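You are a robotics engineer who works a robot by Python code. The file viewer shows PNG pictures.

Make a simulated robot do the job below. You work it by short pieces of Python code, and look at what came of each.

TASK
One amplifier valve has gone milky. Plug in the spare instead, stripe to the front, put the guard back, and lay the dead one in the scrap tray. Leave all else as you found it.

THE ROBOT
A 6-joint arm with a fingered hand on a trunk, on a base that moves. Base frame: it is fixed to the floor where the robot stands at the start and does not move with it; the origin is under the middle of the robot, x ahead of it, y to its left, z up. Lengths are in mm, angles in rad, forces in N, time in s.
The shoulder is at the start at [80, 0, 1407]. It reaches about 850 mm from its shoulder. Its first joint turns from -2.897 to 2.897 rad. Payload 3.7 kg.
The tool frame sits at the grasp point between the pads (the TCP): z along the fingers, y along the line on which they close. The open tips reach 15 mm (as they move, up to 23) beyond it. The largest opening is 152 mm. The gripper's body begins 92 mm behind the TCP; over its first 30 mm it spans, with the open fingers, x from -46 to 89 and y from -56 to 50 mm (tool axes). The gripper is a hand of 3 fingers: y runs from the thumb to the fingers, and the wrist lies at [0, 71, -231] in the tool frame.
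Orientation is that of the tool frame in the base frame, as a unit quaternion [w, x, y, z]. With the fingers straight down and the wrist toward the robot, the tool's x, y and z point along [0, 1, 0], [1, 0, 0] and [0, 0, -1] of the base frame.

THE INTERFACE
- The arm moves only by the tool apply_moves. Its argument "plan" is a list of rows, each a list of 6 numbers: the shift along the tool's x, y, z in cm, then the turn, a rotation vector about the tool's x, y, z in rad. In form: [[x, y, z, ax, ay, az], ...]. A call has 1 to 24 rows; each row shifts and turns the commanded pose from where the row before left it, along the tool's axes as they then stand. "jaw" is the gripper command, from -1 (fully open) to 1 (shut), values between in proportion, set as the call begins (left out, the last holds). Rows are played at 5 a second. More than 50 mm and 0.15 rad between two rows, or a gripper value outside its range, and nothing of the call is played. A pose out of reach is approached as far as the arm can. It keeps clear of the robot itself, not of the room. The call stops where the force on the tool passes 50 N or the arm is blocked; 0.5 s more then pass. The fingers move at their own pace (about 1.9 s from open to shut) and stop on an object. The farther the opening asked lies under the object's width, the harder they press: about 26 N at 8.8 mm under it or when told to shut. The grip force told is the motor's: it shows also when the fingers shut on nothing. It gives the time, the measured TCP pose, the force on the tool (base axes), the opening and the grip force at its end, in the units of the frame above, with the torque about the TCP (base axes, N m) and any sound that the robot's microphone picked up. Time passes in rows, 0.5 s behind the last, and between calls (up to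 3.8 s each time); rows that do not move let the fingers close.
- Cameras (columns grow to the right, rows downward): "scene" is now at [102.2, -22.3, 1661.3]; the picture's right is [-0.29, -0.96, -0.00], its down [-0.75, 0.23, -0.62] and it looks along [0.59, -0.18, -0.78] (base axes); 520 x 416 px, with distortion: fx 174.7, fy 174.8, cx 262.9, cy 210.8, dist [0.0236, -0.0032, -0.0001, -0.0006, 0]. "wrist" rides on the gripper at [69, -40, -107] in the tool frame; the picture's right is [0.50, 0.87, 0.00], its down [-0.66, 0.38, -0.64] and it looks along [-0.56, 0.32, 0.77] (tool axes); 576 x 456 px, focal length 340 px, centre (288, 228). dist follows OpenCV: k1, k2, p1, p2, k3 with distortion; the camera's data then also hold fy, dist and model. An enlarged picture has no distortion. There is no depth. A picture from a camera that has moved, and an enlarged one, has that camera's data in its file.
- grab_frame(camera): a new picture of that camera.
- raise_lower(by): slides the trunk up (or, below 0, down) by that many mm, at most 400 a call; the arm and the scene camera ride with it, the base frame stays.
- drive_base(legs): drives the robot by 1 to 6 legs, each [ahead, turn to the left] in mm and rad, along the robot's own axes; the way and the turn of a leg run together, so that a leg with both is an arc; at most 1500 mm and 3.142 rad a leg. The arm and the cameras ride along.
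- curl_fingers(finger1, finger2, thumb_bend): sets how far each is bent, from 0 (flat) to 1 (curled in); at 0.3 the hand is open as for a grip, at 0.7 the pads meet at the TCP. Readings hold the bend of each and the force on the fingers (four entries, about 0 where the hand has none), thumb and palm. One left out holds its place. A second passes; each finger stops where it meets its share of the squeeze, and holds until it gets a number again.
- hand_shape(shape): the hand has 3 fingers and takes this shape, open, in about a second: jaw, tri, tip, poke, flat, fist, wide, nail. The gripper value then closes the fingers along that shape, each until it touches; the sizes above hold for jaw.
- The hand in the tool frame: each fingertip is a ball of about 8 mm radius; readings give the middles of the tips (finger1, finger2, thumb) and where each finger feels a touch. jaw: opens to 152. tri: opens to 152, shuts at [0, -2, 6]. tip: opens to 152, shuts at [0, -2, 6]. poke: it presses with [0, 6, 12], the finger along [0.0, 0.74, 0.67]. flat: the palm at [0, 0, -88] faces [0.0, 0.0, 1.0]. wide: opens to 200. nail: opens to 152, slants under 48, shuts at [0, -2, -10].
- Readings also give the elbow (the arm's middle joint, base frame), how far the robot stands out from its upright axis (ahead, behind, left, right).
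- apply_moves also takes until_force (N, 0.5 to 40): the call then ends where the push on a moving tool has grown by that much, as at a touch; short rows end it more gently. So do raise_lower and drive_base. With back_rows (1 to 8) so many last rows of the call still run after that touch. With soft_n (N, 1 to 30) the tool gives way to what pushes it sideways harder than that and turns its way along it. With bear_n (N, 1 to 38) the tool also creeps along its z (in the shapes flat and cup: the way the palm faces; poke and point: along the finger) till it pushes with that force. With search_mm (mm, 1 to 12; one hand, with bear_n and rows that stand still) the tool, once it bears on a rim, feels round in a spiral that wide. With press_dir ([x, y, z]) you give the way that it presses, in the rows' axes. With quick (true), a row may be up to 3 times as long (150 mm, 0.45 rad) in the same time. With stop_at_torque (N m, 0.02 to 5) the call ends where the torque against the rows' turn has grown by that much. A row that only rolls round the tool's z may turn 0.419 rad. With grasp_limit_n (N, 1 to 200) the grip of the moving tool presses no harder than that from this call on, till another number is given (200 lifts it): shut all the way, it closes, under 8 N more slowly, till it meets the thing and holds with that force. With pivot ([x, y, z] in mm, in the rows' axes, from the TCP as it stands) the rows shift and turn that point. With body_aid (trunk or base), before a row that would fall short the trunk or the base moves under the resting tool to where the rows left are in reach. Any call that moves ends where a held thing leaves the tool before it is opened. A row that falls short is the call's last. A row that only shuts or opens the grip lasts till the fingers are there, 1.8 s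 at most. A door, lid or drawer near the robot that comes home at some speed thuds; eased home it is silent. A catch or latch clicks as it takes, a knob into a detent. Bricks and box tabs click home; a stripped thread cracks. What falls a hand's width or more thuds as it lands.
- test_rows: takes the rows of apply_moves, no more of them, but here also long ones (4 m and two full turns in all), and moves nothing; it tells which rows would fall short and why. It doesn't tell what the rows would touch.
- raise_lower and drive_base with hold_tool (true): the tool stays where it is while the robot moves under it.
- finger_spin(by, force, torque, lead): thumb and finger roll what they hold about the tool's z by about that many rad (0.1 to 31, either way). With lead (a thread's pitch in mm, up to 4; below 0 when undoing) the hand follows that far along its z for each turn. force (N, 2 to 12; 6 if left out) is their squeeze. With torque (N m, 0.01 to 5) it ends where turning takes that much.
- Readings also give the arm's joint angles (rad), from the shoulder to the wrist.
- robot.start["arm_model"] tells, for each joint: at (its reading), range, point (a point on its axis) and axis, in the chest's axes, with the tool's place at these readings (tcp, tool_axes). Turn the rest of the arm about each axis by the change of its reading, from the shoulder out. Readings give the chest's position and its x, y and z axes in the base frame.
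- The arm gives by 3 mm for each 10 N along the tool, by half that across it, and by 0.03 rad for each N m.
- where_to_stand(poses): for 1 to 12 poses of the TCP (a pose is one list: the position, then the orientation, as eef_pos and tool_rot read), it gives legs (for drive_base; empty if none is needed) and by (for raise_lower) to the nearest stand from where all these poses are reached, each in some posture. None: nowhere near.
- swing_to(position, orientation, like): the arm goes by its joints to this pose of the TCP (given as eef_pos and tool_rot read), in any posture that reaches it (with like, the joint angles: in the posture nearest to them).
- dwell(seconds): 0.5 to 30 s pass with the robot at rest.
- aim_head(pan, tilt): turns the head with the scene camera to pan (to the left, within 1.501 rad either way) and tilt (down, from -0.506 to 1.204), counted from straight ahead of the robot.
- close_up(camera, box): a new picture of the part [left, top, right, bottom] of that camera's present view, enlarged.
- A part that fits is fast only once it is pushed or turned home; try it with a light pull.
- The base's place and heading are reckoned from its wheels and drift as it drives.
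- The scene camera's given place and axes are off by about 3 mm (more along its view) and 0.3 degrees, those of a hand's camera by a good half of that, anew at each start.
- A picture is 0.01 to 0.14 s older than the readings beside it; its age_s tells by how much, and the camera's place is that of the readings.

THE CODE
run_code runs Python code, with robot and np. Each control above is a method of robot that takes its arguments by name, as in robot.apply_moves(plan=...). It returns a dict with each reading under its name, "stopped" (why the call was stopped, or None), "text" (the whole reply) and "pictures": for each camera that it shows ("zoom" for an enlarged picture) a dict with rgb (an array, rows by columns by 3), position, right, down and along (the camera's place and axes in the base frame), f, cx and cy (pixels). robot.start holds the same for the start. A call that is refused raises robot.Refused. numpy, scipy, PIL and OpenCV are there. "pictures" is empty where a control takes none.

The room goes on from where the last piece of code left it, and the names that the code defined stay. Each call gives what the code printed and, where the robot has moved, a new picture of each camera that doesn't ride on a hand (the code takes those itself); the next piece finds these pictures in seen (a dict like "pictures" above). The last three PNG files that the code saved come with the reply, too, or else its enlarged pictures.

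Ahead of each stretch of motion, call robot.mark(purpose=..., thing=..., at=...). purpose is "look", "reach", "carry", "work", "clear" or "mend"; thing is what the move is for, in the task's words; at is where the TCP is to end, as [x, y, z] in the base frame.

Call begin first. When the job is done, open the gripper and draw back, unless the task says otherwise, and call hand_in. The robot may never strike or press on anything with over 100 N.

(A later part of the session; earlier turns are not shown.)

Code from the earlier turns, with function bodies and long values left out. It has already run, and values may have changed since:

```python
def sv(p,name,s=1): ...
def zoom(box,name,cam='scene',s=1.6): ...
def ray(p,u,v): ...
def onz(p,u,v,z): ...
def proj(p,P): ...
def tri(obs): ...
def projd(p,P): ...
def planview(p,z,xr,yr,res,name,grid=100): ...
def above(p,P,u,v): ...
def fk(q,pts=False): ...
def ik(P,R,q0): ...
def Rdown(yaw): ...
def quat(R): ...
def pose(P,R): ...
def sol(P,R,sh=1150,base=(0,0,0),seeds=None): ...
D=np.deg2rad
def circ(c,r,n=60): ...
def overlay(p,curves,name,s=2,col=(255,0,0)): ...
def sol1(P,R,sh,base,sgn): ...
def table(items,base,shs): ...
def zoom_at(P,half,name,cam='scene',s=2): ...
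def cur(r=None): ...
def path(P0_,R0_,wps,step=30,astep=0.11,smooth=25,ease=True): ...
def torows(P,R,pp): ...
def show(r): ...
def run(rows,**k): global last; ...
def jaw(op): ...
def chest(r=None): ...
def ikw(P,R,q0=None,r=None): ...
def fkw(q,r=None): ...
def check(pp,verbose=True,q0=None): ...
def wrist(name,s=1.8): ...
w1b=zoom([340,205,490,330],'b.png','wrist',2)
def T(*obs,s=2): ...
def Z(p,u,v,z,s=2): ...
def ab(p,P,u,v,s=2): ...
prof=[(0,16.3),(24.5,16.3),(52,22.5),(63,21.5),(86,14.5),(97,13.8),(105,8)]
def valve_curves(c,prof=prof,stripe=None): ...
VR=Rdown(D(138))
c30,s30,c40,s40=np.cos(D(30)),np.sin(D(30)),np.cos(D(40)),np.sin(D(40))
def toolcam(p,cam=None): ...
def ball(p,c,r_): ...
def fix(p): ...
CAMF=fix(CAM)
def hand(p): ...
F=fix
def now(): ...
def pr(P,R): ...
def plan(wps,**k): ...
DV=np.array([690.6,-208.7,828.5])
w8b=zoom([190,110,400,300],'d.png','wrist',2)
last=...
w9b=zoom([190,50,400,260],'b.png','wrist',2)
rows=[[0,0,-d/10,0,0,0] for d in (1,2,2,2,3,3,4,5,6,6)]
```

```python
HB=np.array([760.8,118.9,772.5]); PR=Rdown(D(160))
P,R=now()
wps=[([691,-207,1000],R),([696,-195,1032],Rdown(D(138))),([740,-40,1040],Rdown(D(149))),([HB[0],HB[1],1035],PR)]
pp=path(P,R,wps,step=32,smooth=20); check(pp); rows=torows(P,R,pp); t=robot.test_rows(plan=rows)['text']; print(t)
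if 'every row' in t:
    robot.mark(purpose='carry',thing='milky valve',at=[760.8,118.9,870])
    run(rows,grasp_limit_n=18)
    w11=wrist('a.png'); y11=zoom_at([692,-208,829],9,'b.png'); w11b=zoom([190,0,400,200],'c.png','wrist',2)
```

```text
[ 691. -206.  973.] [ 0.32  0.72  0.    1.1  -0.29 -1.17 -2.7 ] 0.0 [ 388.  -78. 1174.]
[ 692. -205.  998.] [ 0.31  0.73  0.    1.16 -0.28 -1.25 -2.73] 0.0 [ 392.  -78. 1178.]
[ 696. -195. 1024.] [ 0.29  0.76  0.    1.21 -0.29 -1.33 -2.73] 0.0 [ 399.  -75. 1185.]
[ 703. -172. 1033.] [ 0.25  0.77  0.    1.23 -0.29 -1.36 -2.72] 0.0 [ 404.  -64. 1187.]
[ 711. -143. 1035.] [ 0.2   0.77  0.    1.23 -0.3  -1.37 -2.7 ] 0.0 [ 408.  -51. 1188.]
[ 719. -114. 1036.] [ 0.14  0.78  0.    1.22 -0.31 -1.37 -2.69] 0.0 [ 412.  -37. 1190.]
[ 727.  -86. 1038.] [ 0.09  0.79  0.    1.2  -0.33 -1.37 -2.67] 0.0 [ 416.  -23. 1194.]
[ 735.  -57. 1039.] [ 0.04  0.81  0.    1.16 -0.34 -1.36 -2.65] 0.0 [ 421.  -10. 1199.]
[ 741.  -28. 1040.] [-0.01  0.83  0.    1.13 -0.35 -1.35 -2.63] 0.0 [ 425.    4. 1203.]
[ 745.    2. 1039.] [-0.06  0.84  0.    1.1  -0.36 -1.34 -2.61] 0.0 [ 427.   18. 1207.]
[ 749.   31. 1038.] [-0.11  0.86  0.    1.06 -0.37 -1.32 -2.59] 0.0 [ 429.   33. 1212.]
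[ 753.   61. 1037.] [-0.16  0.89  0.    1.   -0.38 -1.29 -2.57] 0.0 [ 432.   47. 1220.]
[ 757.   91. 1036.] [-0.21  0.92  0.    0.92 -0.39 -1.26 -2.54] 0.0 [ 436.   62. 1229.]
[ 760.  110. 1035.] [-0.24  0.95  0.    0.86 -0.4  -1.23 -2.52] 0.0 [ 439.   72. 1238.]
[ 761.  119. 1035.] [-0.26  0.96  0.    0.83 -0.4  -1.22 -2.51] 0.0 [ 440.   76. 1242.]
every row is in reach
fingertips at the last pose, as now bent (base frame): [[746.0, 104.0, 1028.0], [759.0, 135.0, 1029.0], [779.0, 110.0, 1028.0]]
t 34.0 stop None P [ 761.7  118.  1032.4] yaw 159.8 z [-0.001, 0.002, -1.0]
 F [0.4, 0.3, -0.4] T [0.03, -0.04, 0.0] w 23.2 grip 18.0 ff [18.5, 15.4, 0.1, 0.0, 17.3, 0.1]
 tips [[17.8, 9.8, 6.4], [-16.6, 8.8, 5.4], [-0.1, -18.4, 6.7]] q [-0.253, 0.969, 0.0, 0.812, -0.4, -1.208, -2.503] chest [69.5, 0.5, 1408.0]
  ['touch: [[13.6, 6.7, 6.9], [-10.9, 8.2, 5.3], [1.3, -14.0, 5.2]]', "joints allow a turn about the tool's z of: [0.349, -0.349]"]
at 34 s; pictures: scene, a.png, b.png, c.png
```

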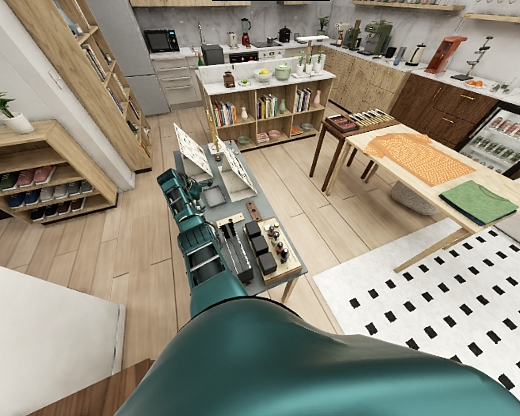

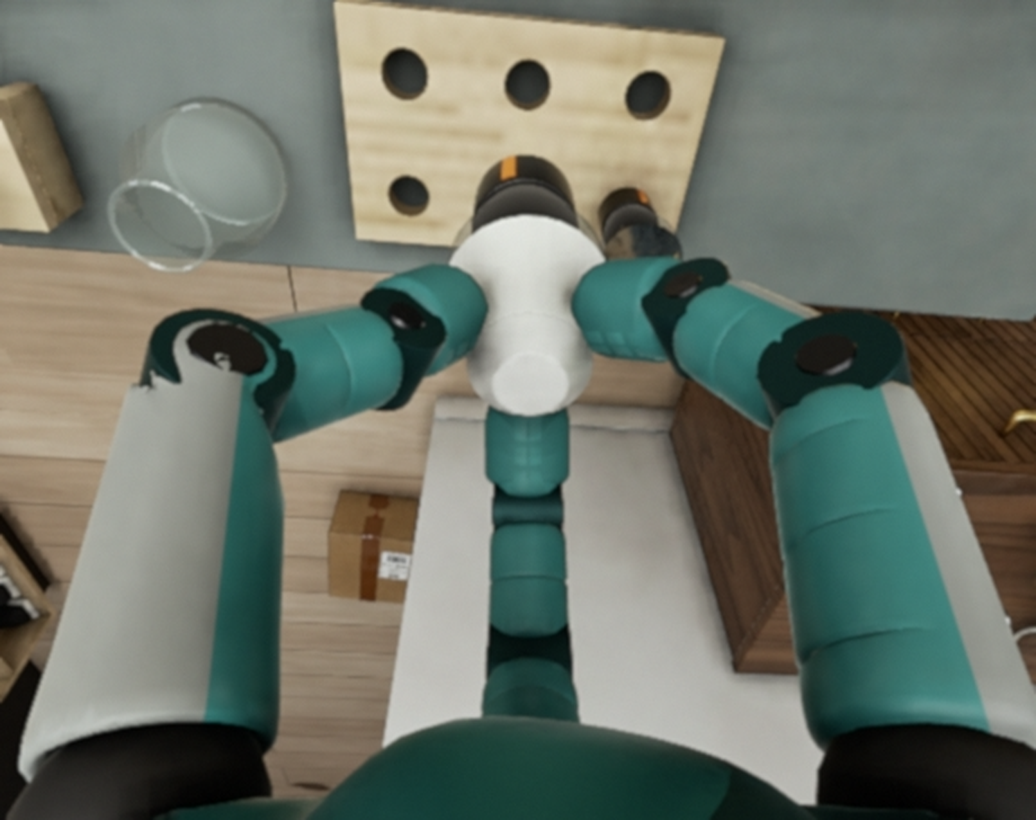

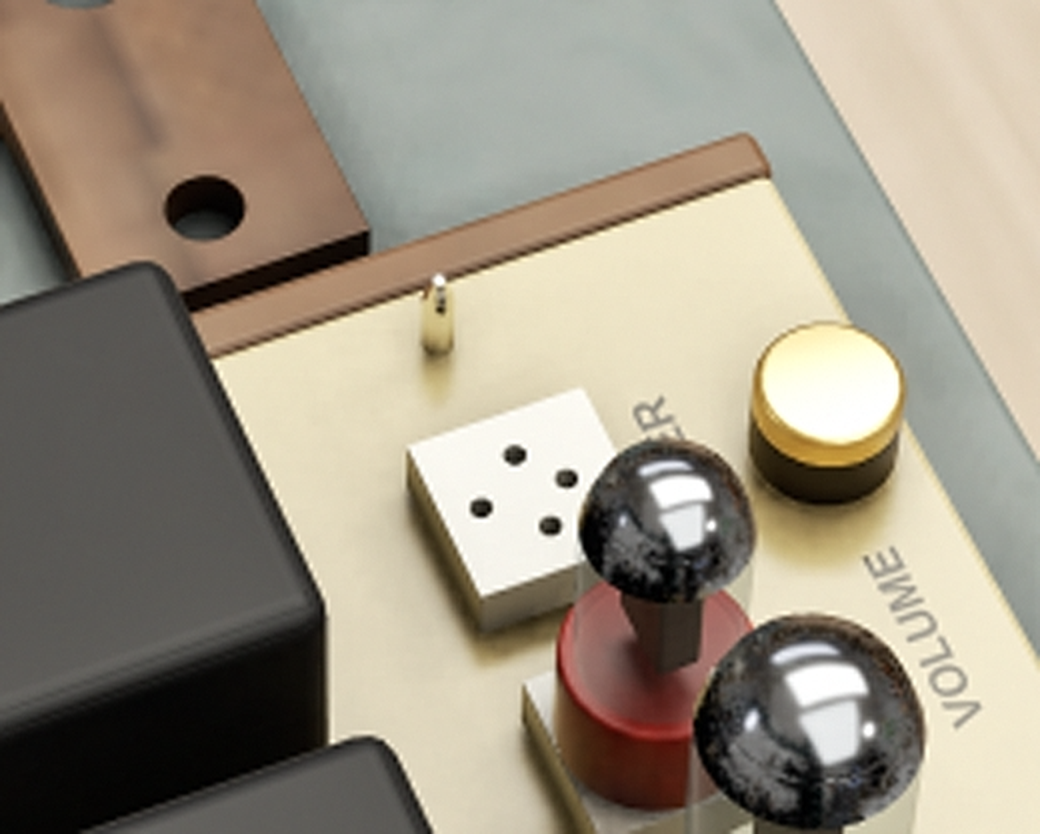

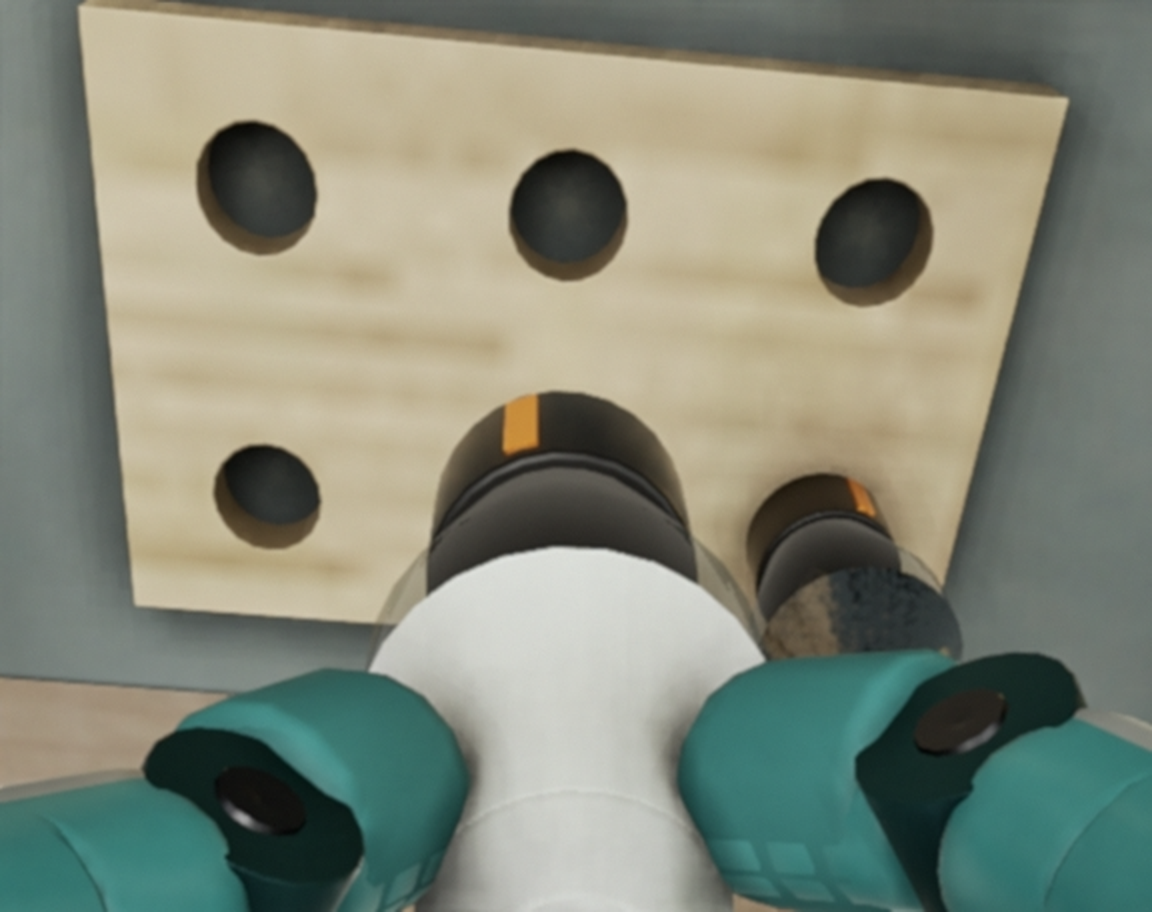

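```python
hs=[T((F(w11b),u,v),(F(w1b),a,b)) for (u,v),(a,b) in [((873,242),(674,309)),((568,214),(455,497)),((257,187),(263,661)),((267,496),(476,745))]]
print(Z(F(w11b),568,214,772.5)); pr(*now())
print([Z(y11,u,v,826) for u,v in [(514,455),(566,478),(550,525),(481,508),(408,447),(583,389),(482,597)]])
last=robot.raise_lower(by=-130); show(last); pr(*now())
w12b=zoom([190,50,400,260],'a.png','wrist',2); w12=wrist('b.png')
```

```text
[692.97 110.39 775.05] [[-0.9, -1.4], [1.8, -0.0]]
[758.57 116.21 775.21] [[-0.8, -1.1], [1.3, -0.1]]
[824.13 122.18 775.23] [[-1.2, -1.4], [1.5, -0.2]]
[818.32 188.17 774.56] [[-0.8, -1.0], [1.2, -0.0]]
[758.02 117.13 772.5 ]
hand [ 761.68  117.83 1033.66] yaw 159.79 z [-0.0039, 0.0026, -1.0]
[array([ 690.5, -203.8,  826. ]), array([ 683.29, -211.  ,  826.  ]), array([ 674.9 , -205.34,  826.  ]), array([ 681.72, -194.96,  826.  ]), array([ 697.52, -186.56,  826.  ]), array([ 700.16, -219.68,  826.  ]), array([ 664.42, -189.65,  826.  ])]
t 36.3 stop None P [760.9 117.7 903.5] yaw 159.8 z [0.0, 0.003, -1.0]
 F [-0.2, 0.5, -0.6] T [0.0, -0.01, -0.02] w 23.2 grip 18.4 ff [18.7, 15.7, 0.1, 0.0, 17.5, 0.0]
 tips [[17.8, 9.8, 6.4], [-15.9, 8.7, 5.0], [-0.1, -18.4, 6.7]] q [-0.251, 0.97, 0.0, 0.81, -0.4, -1.206, -2.503] chest [69.2, -0.1, 1278.8]
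  ['touch: [[11.9, 7.0, 7.3], [-11.7, 7.9, 6.7], [0.8, -13.9, 6.0]]']
hand [762.52 118.19 904.13] yaw 159.81 z [-0.0005, 0.0041, -1.0]
at 36 s; pictures: scene, a.png, b.png
```

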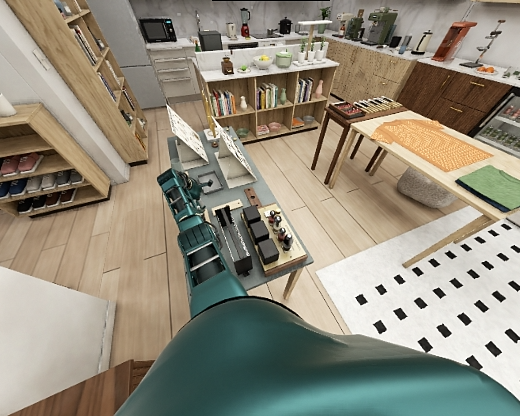

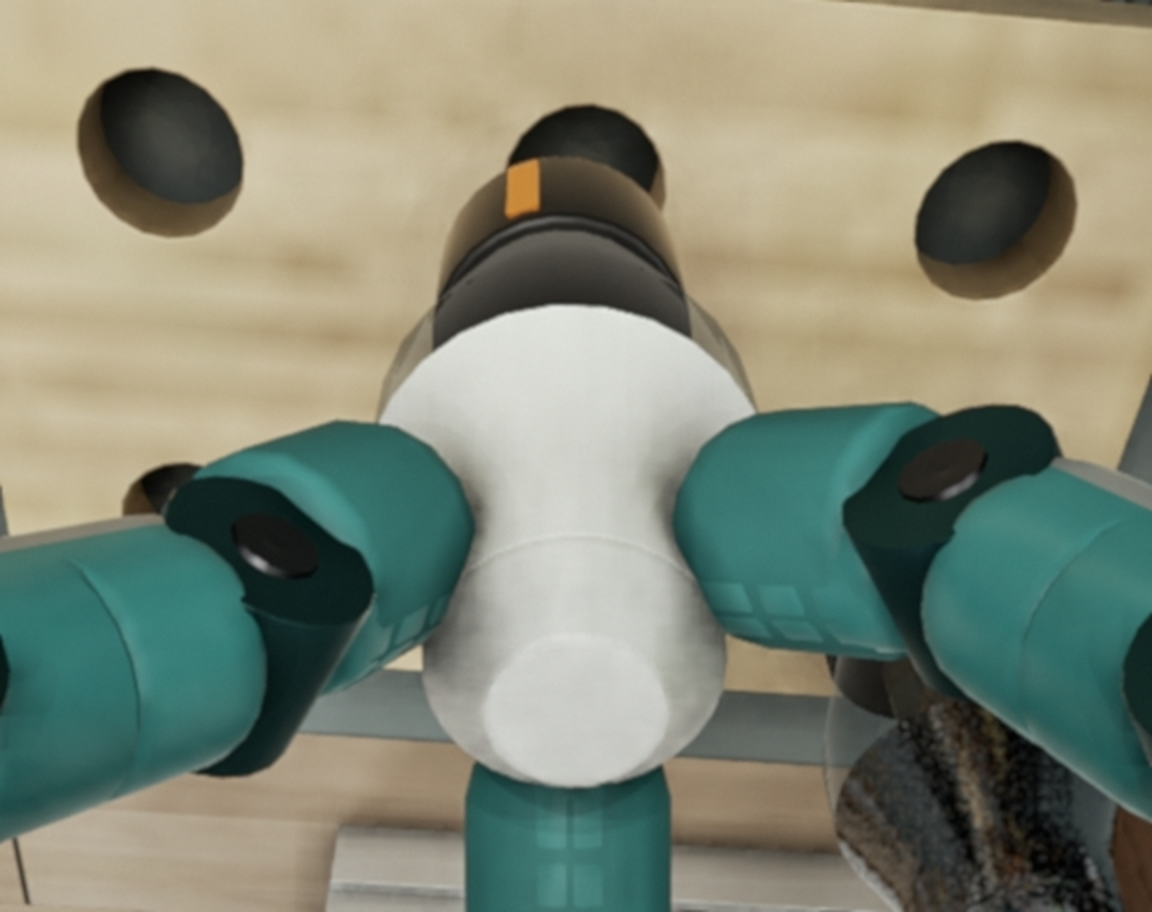

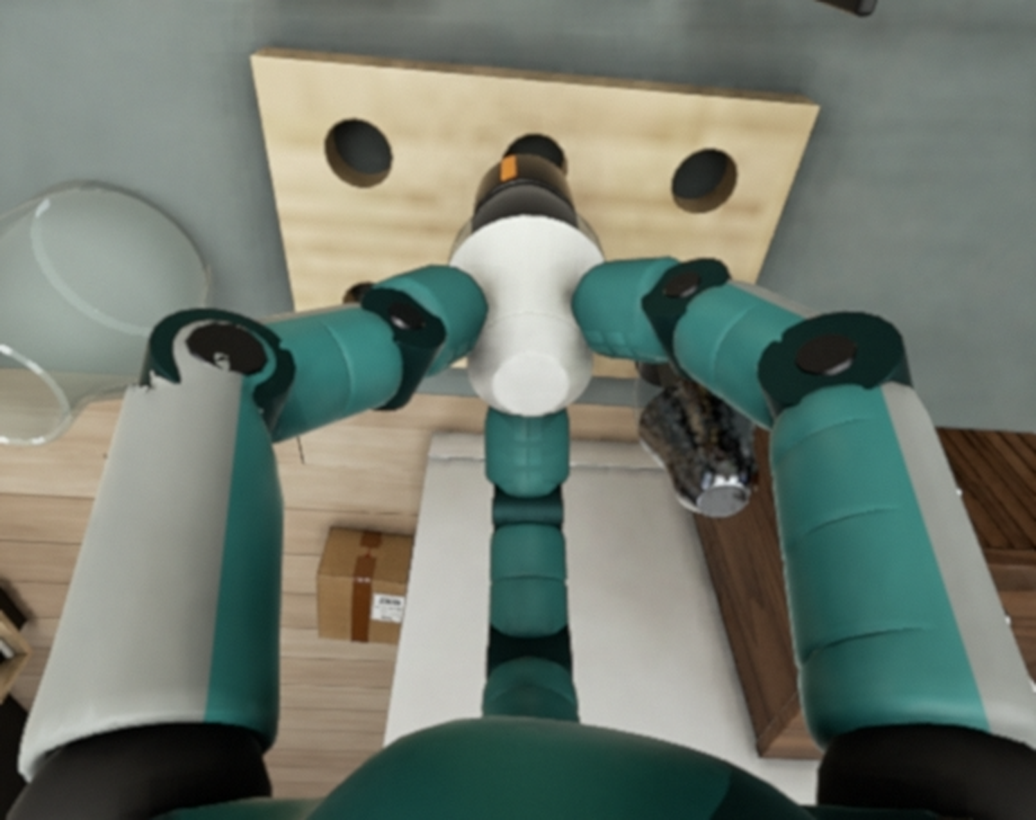

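```python
A_=T((F(w12b),995,219),(F(w11b),873,242)); C_=T((F(w12b),160,152),(F(w11b),257,187))
for z in (773,775):
    print(z,(Z(F(w12b),995,219,z)+Z(F(w12b),160,152,z))/2, np.linalg.norm(Z(F(w12b),995,219,z)-Z(F(w12b),160,152,z)))
def TC(p): return toolcam(p,CAMF)
print('stripe bottom in tool: seated',Z(TC(w9b),527,152,95.5),' now',Z(TC(w12b),524,162,95.5))
print('arc top',Z(TC(w9b),563,147,97.3),Z(TC(w12b),560,157,97.3))
print('top',Z(TC(w9b),573,711,-7.7),Z(TC(w12b),576,708,-7.7))
overlay(TC(w9b),[circ([0,0,97.3-h],r_) for h,r_ in prof],'a.png')
```

```text
[692.03 111.84 771.84] [[1.5, -1.1], [-1.0, 0.8]]
[822.83 120.88 782.56] [[0.4, 0.2], [-0.3, -0.3]]
773 [758.8  118.03 773.  ] 132.61776511710877
775 [758.96 117.38 775.  ] 131.50571793374053
stripe bottom in tool: seated [ 11.73 -12.23  95.5 ]  now [ 10.41 -11.94  95.5 ]
arc top [14.2  -8.12 97.3 ] [12.89 -7.82 97.3 ]
top [ 1.97 -1.02 -7.7 ] [ 2.37 -0.96 -7.7 ]
at 36 s; pictures: a.png
```

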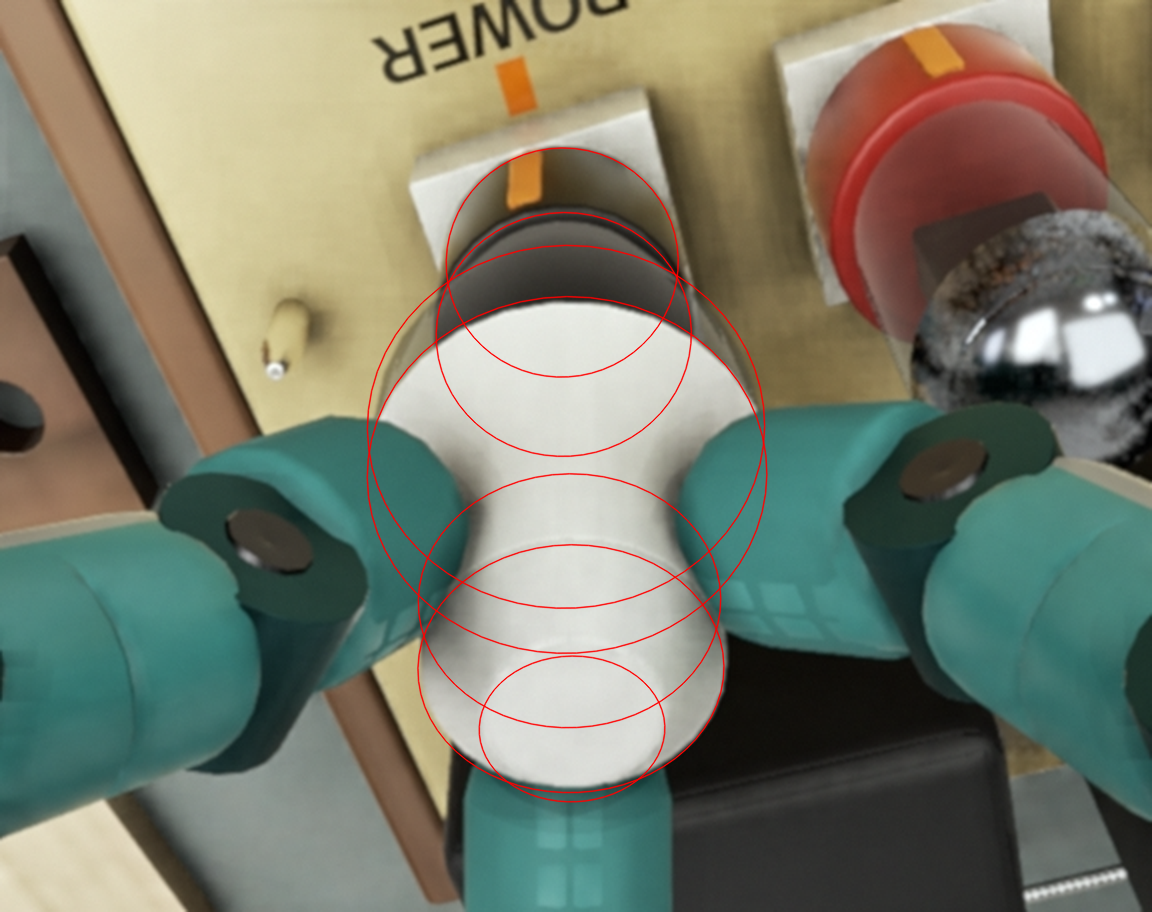

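```python
P,R=now(); d=np.array([-3.7,-2.5,0])
pp=[(P+d*k+[0,0,-z],R) for k,z in ((0.6,3),(1,7),(1,12),(1,17),(1,22),(1,26),(1,29),(1,31.5),(1,33.5),(1,35.5),(1,37.5))]
run(torows(P,R,pp),until_force=4); pr(*now())
w13b=zoom([190,50,400,260],'a.png','wrist',2)
```

```text
t 38.7 stop stopped in row 10: the force on the tool changed by as much as was asked; the commanded pose now lies on the row's line, as far along as the tool got P [757.8 116.6 873.1] yaw 159.8 z [-0.001, 0.002, -1.0]
 F [-0.9, -0.4, -0.1] T [-0.04, 0.03, -0.01] w 23.2 grip 18.3 ff [19.0, 14.8, 0.1, 0.0, 17.3, 0.0]
 tips [[17.8, 9.8, 6.4], [-15.9, 8.7, 5.0], [-0.1, -18.4, 6.7]] q [-0.25, 0.942, 0.0, 0.754, -0.412, -1.129, -2.471] chest [69.0, -0.1, 1278.7]
  ['touch: [[12.4, 6.9, 6.5], [-11.3, 7.9, 5.8], [0.9, -14.2, 6.0]]', "joints allow a turn about the tool's z of: [0.349, -0.349]", "stopped in row 10: the force on the tool changed by as much as was asked; the commanded pose now lies on the row's line, as far along as the tool got"]
hand [758.52 116.05 874.33] yaw 159.80 z [-0.0026, 0.0038, -1.0]
at 39 s; pictures: scene, a.png
```

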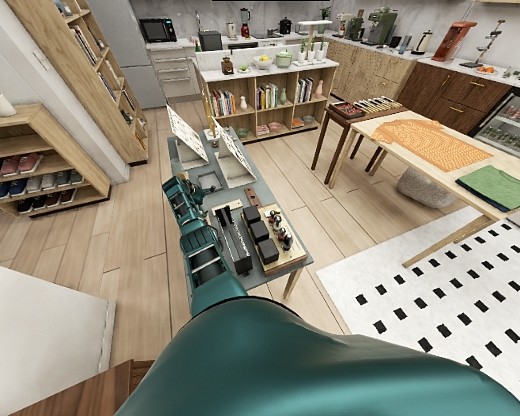

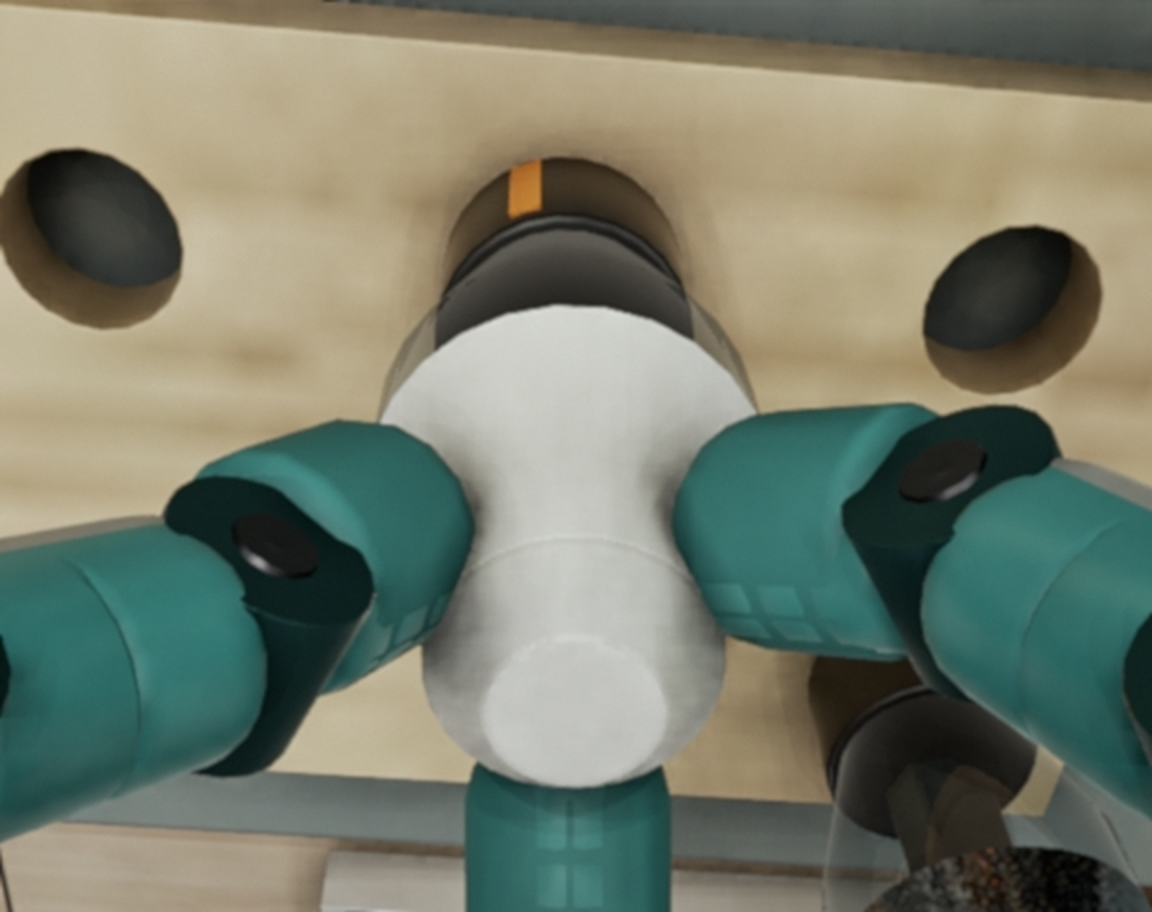

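```python
PK=(cur(),now())
robot.mark(purpose='clear',thing='milky valve',at=[758,116,915])
run([[0]*6],jaw=jaw(48))
w14b=zoom([190,50,400,260],'c.png','wrist',2)
SP=np.array([687.1,176.8,775.0]); SR=Rdown(D(120))
P,R=now()
wps=[(P+[0,0,32],R),([725,146,925],Rdown(D(140))),([SP[0],SP[1],918],SR),([SP[0],SP[1],905],SR)]
pp=path(P,R,wps,step=24,smooth=12); check(pp); rows=torows(P,R,pp); t=robot.test_rows(plan=rows)['text']; print(t)
if 'every row' in t and last['width']>44:
    robot.mark(purpose='reach',thing='spare valve',at=[687.1,176.8,872])
    run(rows); pr(*now())
    w15=wrist('a.png'); w15b=zoom([190,50,400,260],'b.png','wrist',2)
```

```text
t 40.0 stop None P [758.  116.6 872.6] yaw 159.8 z [-0.002, 0.003, -1.0]
 F [-0.1, 0.0, 0.4] T [-0.01, 0.0, 0.0] w 47.9 grip 0.1 ff [0.1, 0.0, 0.0, 0.0, 0.0, 0.0]
 tips [[27.9, 16.1, 5.6], [-27.2, 15.8, 5.4], [-0.3, -31.8, 6.3]] q [-0.25, 0.942, 0.0, 0.754, -0.412, -1.129, -2.471] chest [69.3, -0.1, 1278.7]
  ['mean force: [-0.19, 0.26, 0.52]', "joints allow a turn about the tool's z of: [0.349, -0.349]"]
[759. 116. 883.] [-0.25  0.95  0.    0.79 -0.4  -1.16 -2.48] 0.0 [ 437.   74. 1107.]
[758. 117. 900.] [-0.25  0.95  0.    0.84 -0.4  -1.22 -2.51] 0.0 [ 438.   74. 1108.]
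[751. 123. 910.] [-0.27  0.94  0.    0.89 -0.44 -1.29 -2.43] 0.0 [ 435.   80. 1107.]
[742. 131. 916.] [-0.3   0.94  0.    0.92 -0.5  -1.37 -2.34] 0.0 [ 432.   88. 1105.]
[732. 140. 921.] [-0.33  0.94  0.    0.94 -0.56 -1.45 -2.24] 0.0 [ 429.   96. 1105.]
[722. 148. 924.] [-0.36  0.94  0.    0.96 -0.6  -1.53 -2.15] 0.0 [ 426.  104. 1105.]
[712. 157. 923.] [-0.38  0.93  0.    0.96 -0.64 -1.59 -2.05] 0.0 [ 423.  111. 1104.]
[701. 165. 921.] [-0.41  0.93  0.    0.95 -0.68 -1.66 -1.96] 0.0 [ 420.  118. 1104.]
[691. 174. 918.] [-0.43  0.94  0.    0.94 -0.7  -1.72 -1.86] 0.0 [ 417.  124. 1104.]
[687. 177. 911.] [-0.44  0.93  0.    0.92 -0.71 -1.73 -1.81] 0.0 [ 416.  126. 1103.]
[687. 177. 905.] [-0.44  0.93  0.    0.91 -0.7  -1.72 -1.8 ] 0.0 [ 415.  126. 1102.]
every row is in reach
fingertips at the last pose, as now bent (base frame): [[654.0, 175.0, 898.0], [702.0, 203.0, 898.0], [702.0, 148.0, 898.0]]
t 42.6 stop None P [684.5 177.5 903.8] yaw 120.0 z [-0.003, -0.003, -1.0]
 F [-0.1, -0.7, -0.2] T [0.01, 0.0, -0.04] w 48.0 grip 0.1 ff [0.0, 0.0, 0.1, 0.1, 0.0, 0.0]
 tips [[27.9, 16.1, 5.6], [-27.2, 15.8, 5.4], [-0.3, -31.8, 6.3]] q [-0.442, 0.918, 0.0, 0.922, -0.709, -1.726, -1.81] chest [69.4, -0.1, 1278.8]
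  ["joints allow a turn about the tool's z of: [0.524, -1.222]"]
hand [684.66 176.93 905.17] yaw 120.04 z [-0.0018, -0.0037, -1.0]
at 43 s; pictures: scene, c.png, a.png, b.png
```

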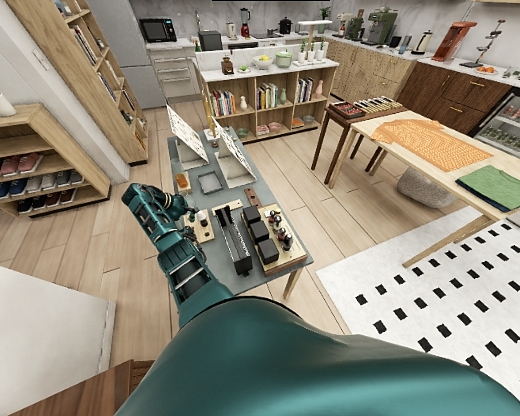

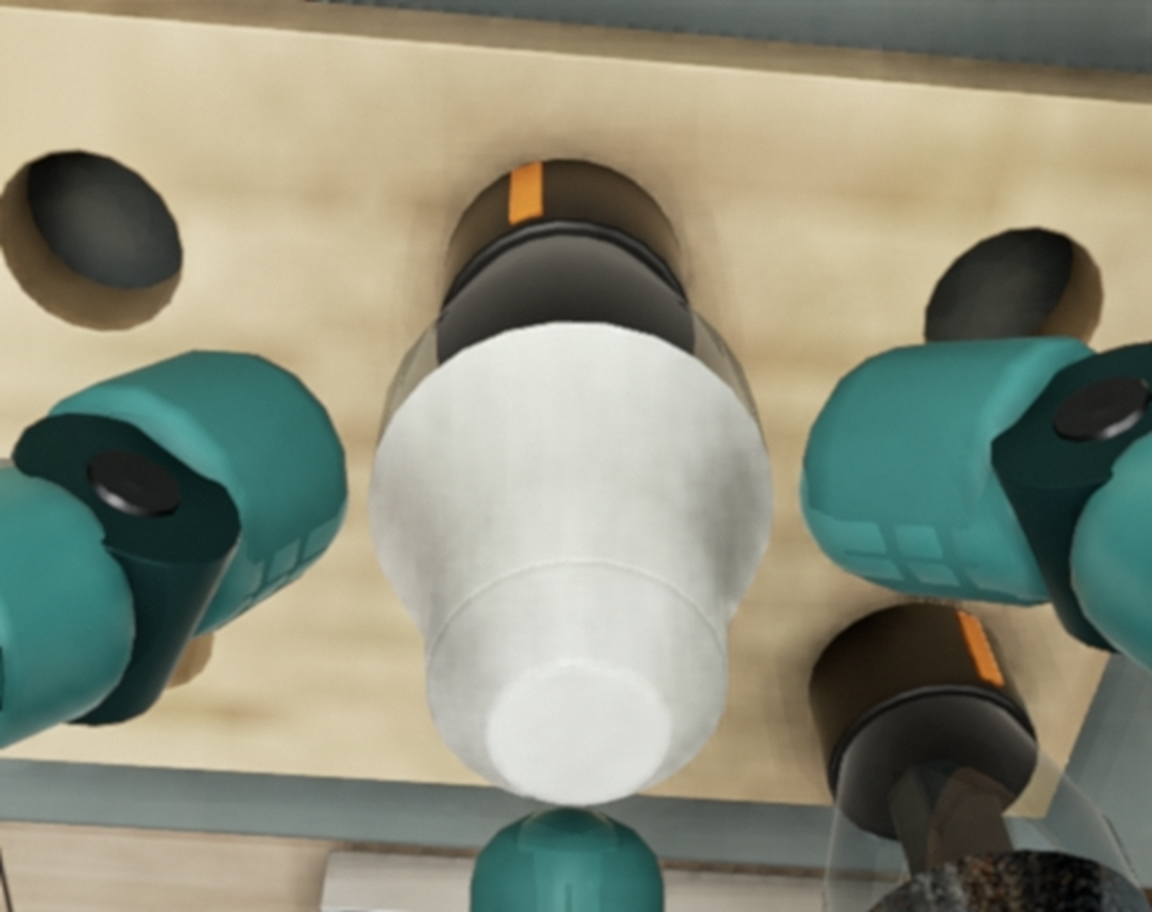

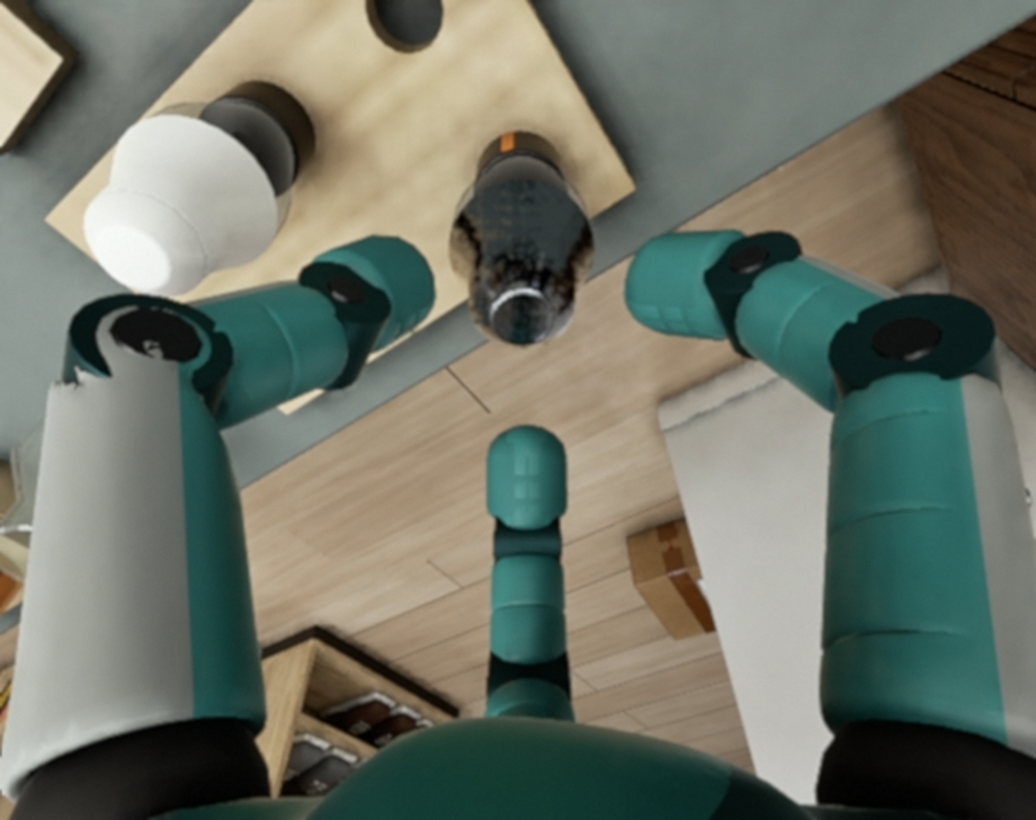

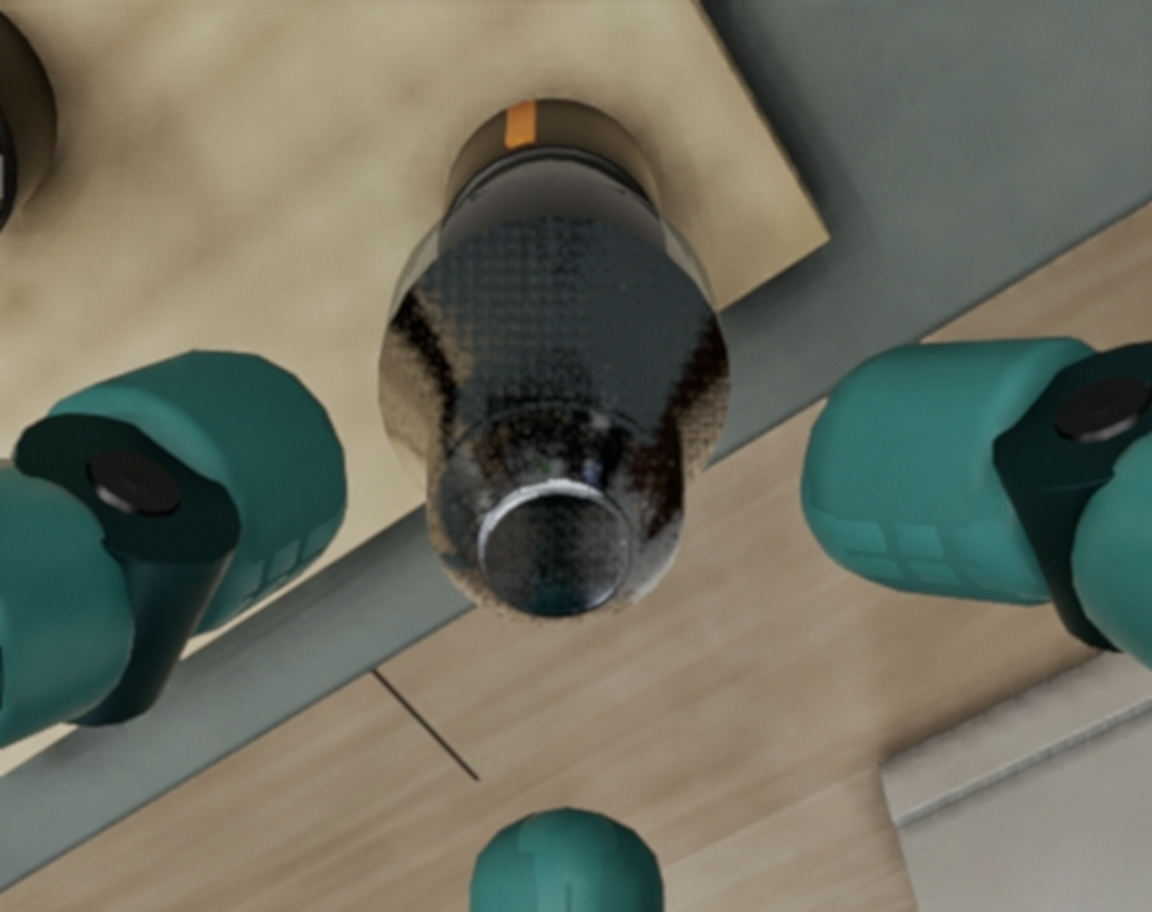

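```python
def vfit(p,arc,top,stripe,zb):
    c=TC(p); dcam=np.array([c30,-s30,0])
    a=Z(c,*arc,zb)-16.36*dcam; t=Z(c,*top,zb-102.4); s=Z(c,*stripe,zb-1.8)
    ang=np.degrees(np.arctan2(*(s-a)[1::-1]))
    print('base',a,'top',t,'stripe %.1f r %.1f'%(ang,np.hypot(*(s-a)[:2]))); return a,t,ang
vfit(w9b,(563,147),(573,711),(527,152),97.3)
for zb_ in (128,129.5,131): a,t,ang=vfit(w15b,(551,98),(556,549),(521,103),zb_)
overlay(TC(w15b),[circ(np.array([-1.2,-2,129.5-h]),r_) for h,r_ in [(0,16.3),(24,16.4),(64,21.5),(96.5,13.7),(102.4,8)]],'a.png')
```

```text
base [ 0.03  0.06 97.3 ] top [ 0.27  0.03 -5.1 ] stripe -46.4 r 17.0
base [ -2.72  -0.11 128.  ] top [-2.39  0.04 25.6 ] stripe -45.5 r 16.8
base [ -3.08   0.1  129.5 ] top [-3.17  0.51 27.1 ] stripe -45.6 r 16.8
base [ -3.44   0.32 131.  ] top [-3.96  0.98 28.6 ] stripe -45.7 r 16.8
at 43 s; pictures: a.png
```

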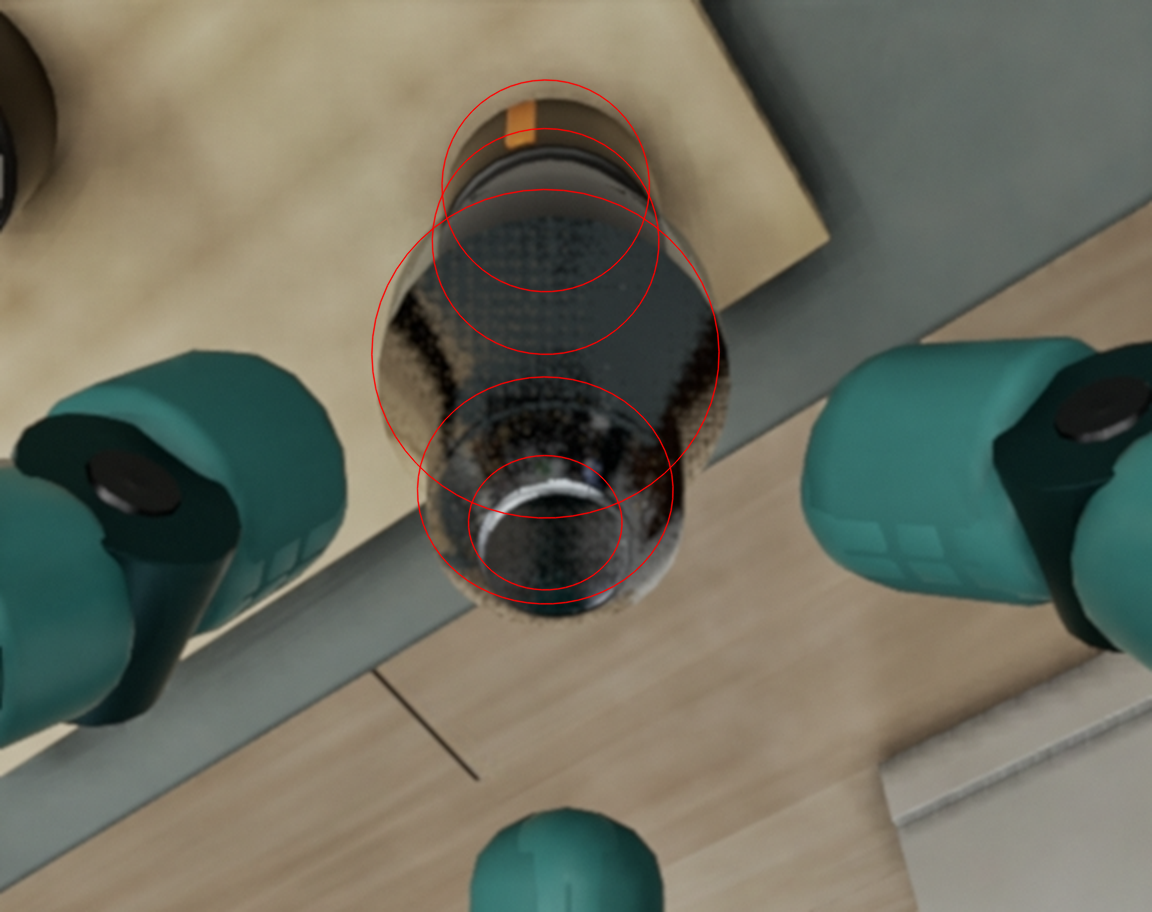

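```python
rows=[[-0.15,0.01,0.5,0,0,0.007],[-0.15,0.01,0.9,0,0,0.007],[0,0,0.9,0,0,0],[0,0,0.6,0,0,0],[0,0,0.27,0,0,0]]
run(rows); pr(*now())
w16b=zoom([190,50,400,260],'b.png','wrist',2)
```

```text
t 43.9 stop None P [688.  176.9 873.2] yaw 119.3 z [-0.003, -0.005, -1.0]
 F [0.6, 1.0, 0.4] T [-0.02, 0.0, 0.02] w 48.0 grip 0.1 ff [0.0, 0.0, 0.0, 0.1, 0.1, 0.0]
 tips [[27.9, 16.1, 5.6], [-27.2, 15.8, 5.4], [-0.3, -31.8, 6.3]] q [-0.442, 0.932, 0.0, 0.775, -0.7, -1.635, -1.716] chest [69.4, -0.0, 1278.8]
  ["joints allow a turn about the tool's z of: [0.175, -1.222]"]
hand [687.99 178.54 873.06] yaw 119.30 z [-0.0044, -0.0024, -1.0]
at 44 s; pictures: scene, b.png
```

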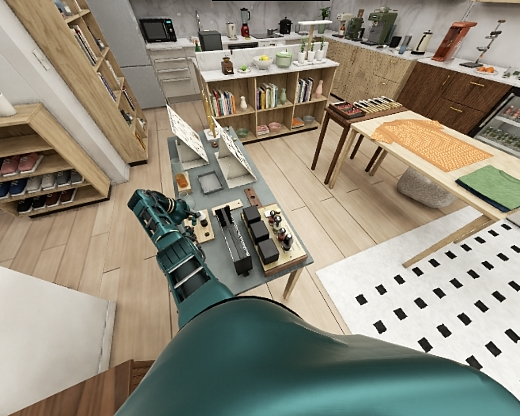

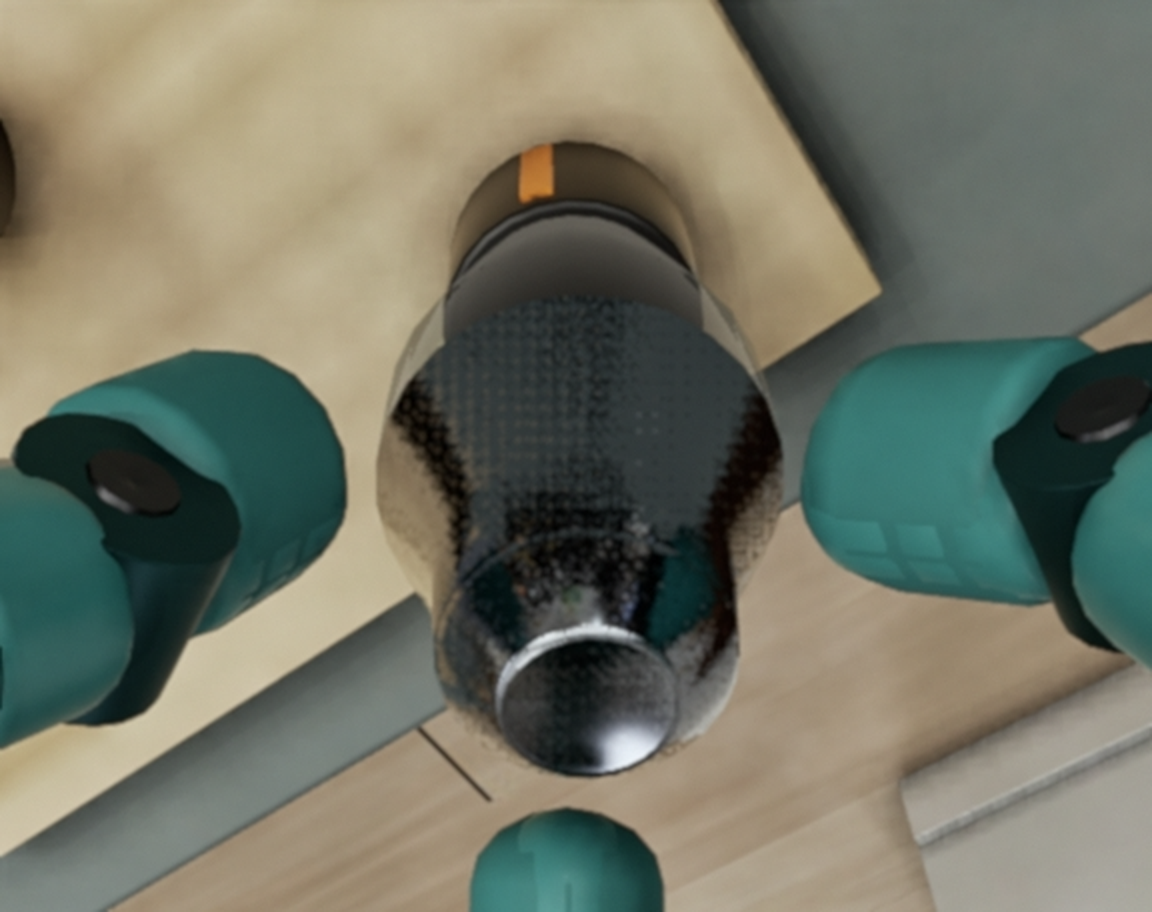

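```python
a,t,ang=vfit(w16b,(572,141),(586,699),(537,147),98)
run([[0.10,0.07,0.05,0,0,0]]+[[0]*6]*6,jaw=1,grasp_limit_n=15)
if last['grip_force']<9: last=robot.dwell(seconds=0.8); show(last)
w17b=zoom([190,50,400,260],'b.png','wrist',2)
```

```text
base [ 1.12  0.82 98.  ] top [ 1.52  0.63 -4.4 ] stripe -46.1 r 16.8
t 45.8 stop None P [686.6 177.4 872.1] yaw 119.3 z [-0.003, -0.005, -1.0]
 F [0.6, -0.7, 0.2] T [-0.01, 0.01, -0.02] w 24.7 grip 12.1 ff [9.2, 8.3, 0.0, 0.0, 9.2, 0.0]
 tips [[19.0, 11.3, 4.8], [-17.0, 10.8, 4.3], [-0.2, -18.2, 6.8]] q [-0.443, 0.929, 0.0, 0.78, -0.7, -1.637, -1.716] chest [69.3, -0.1, 1278.7]
  ['mean force: [-0.09, -0.17, 0.1]', 'touch: [[14.5, 8.0, 5.7], [-11.7, 8.0, 6.4], [1.0, -11.6, 6.0]]', "joints allow a turn about the tool's z of: [0.349, -1.222]"]
at 46 s; pictures: scene, b.png
```

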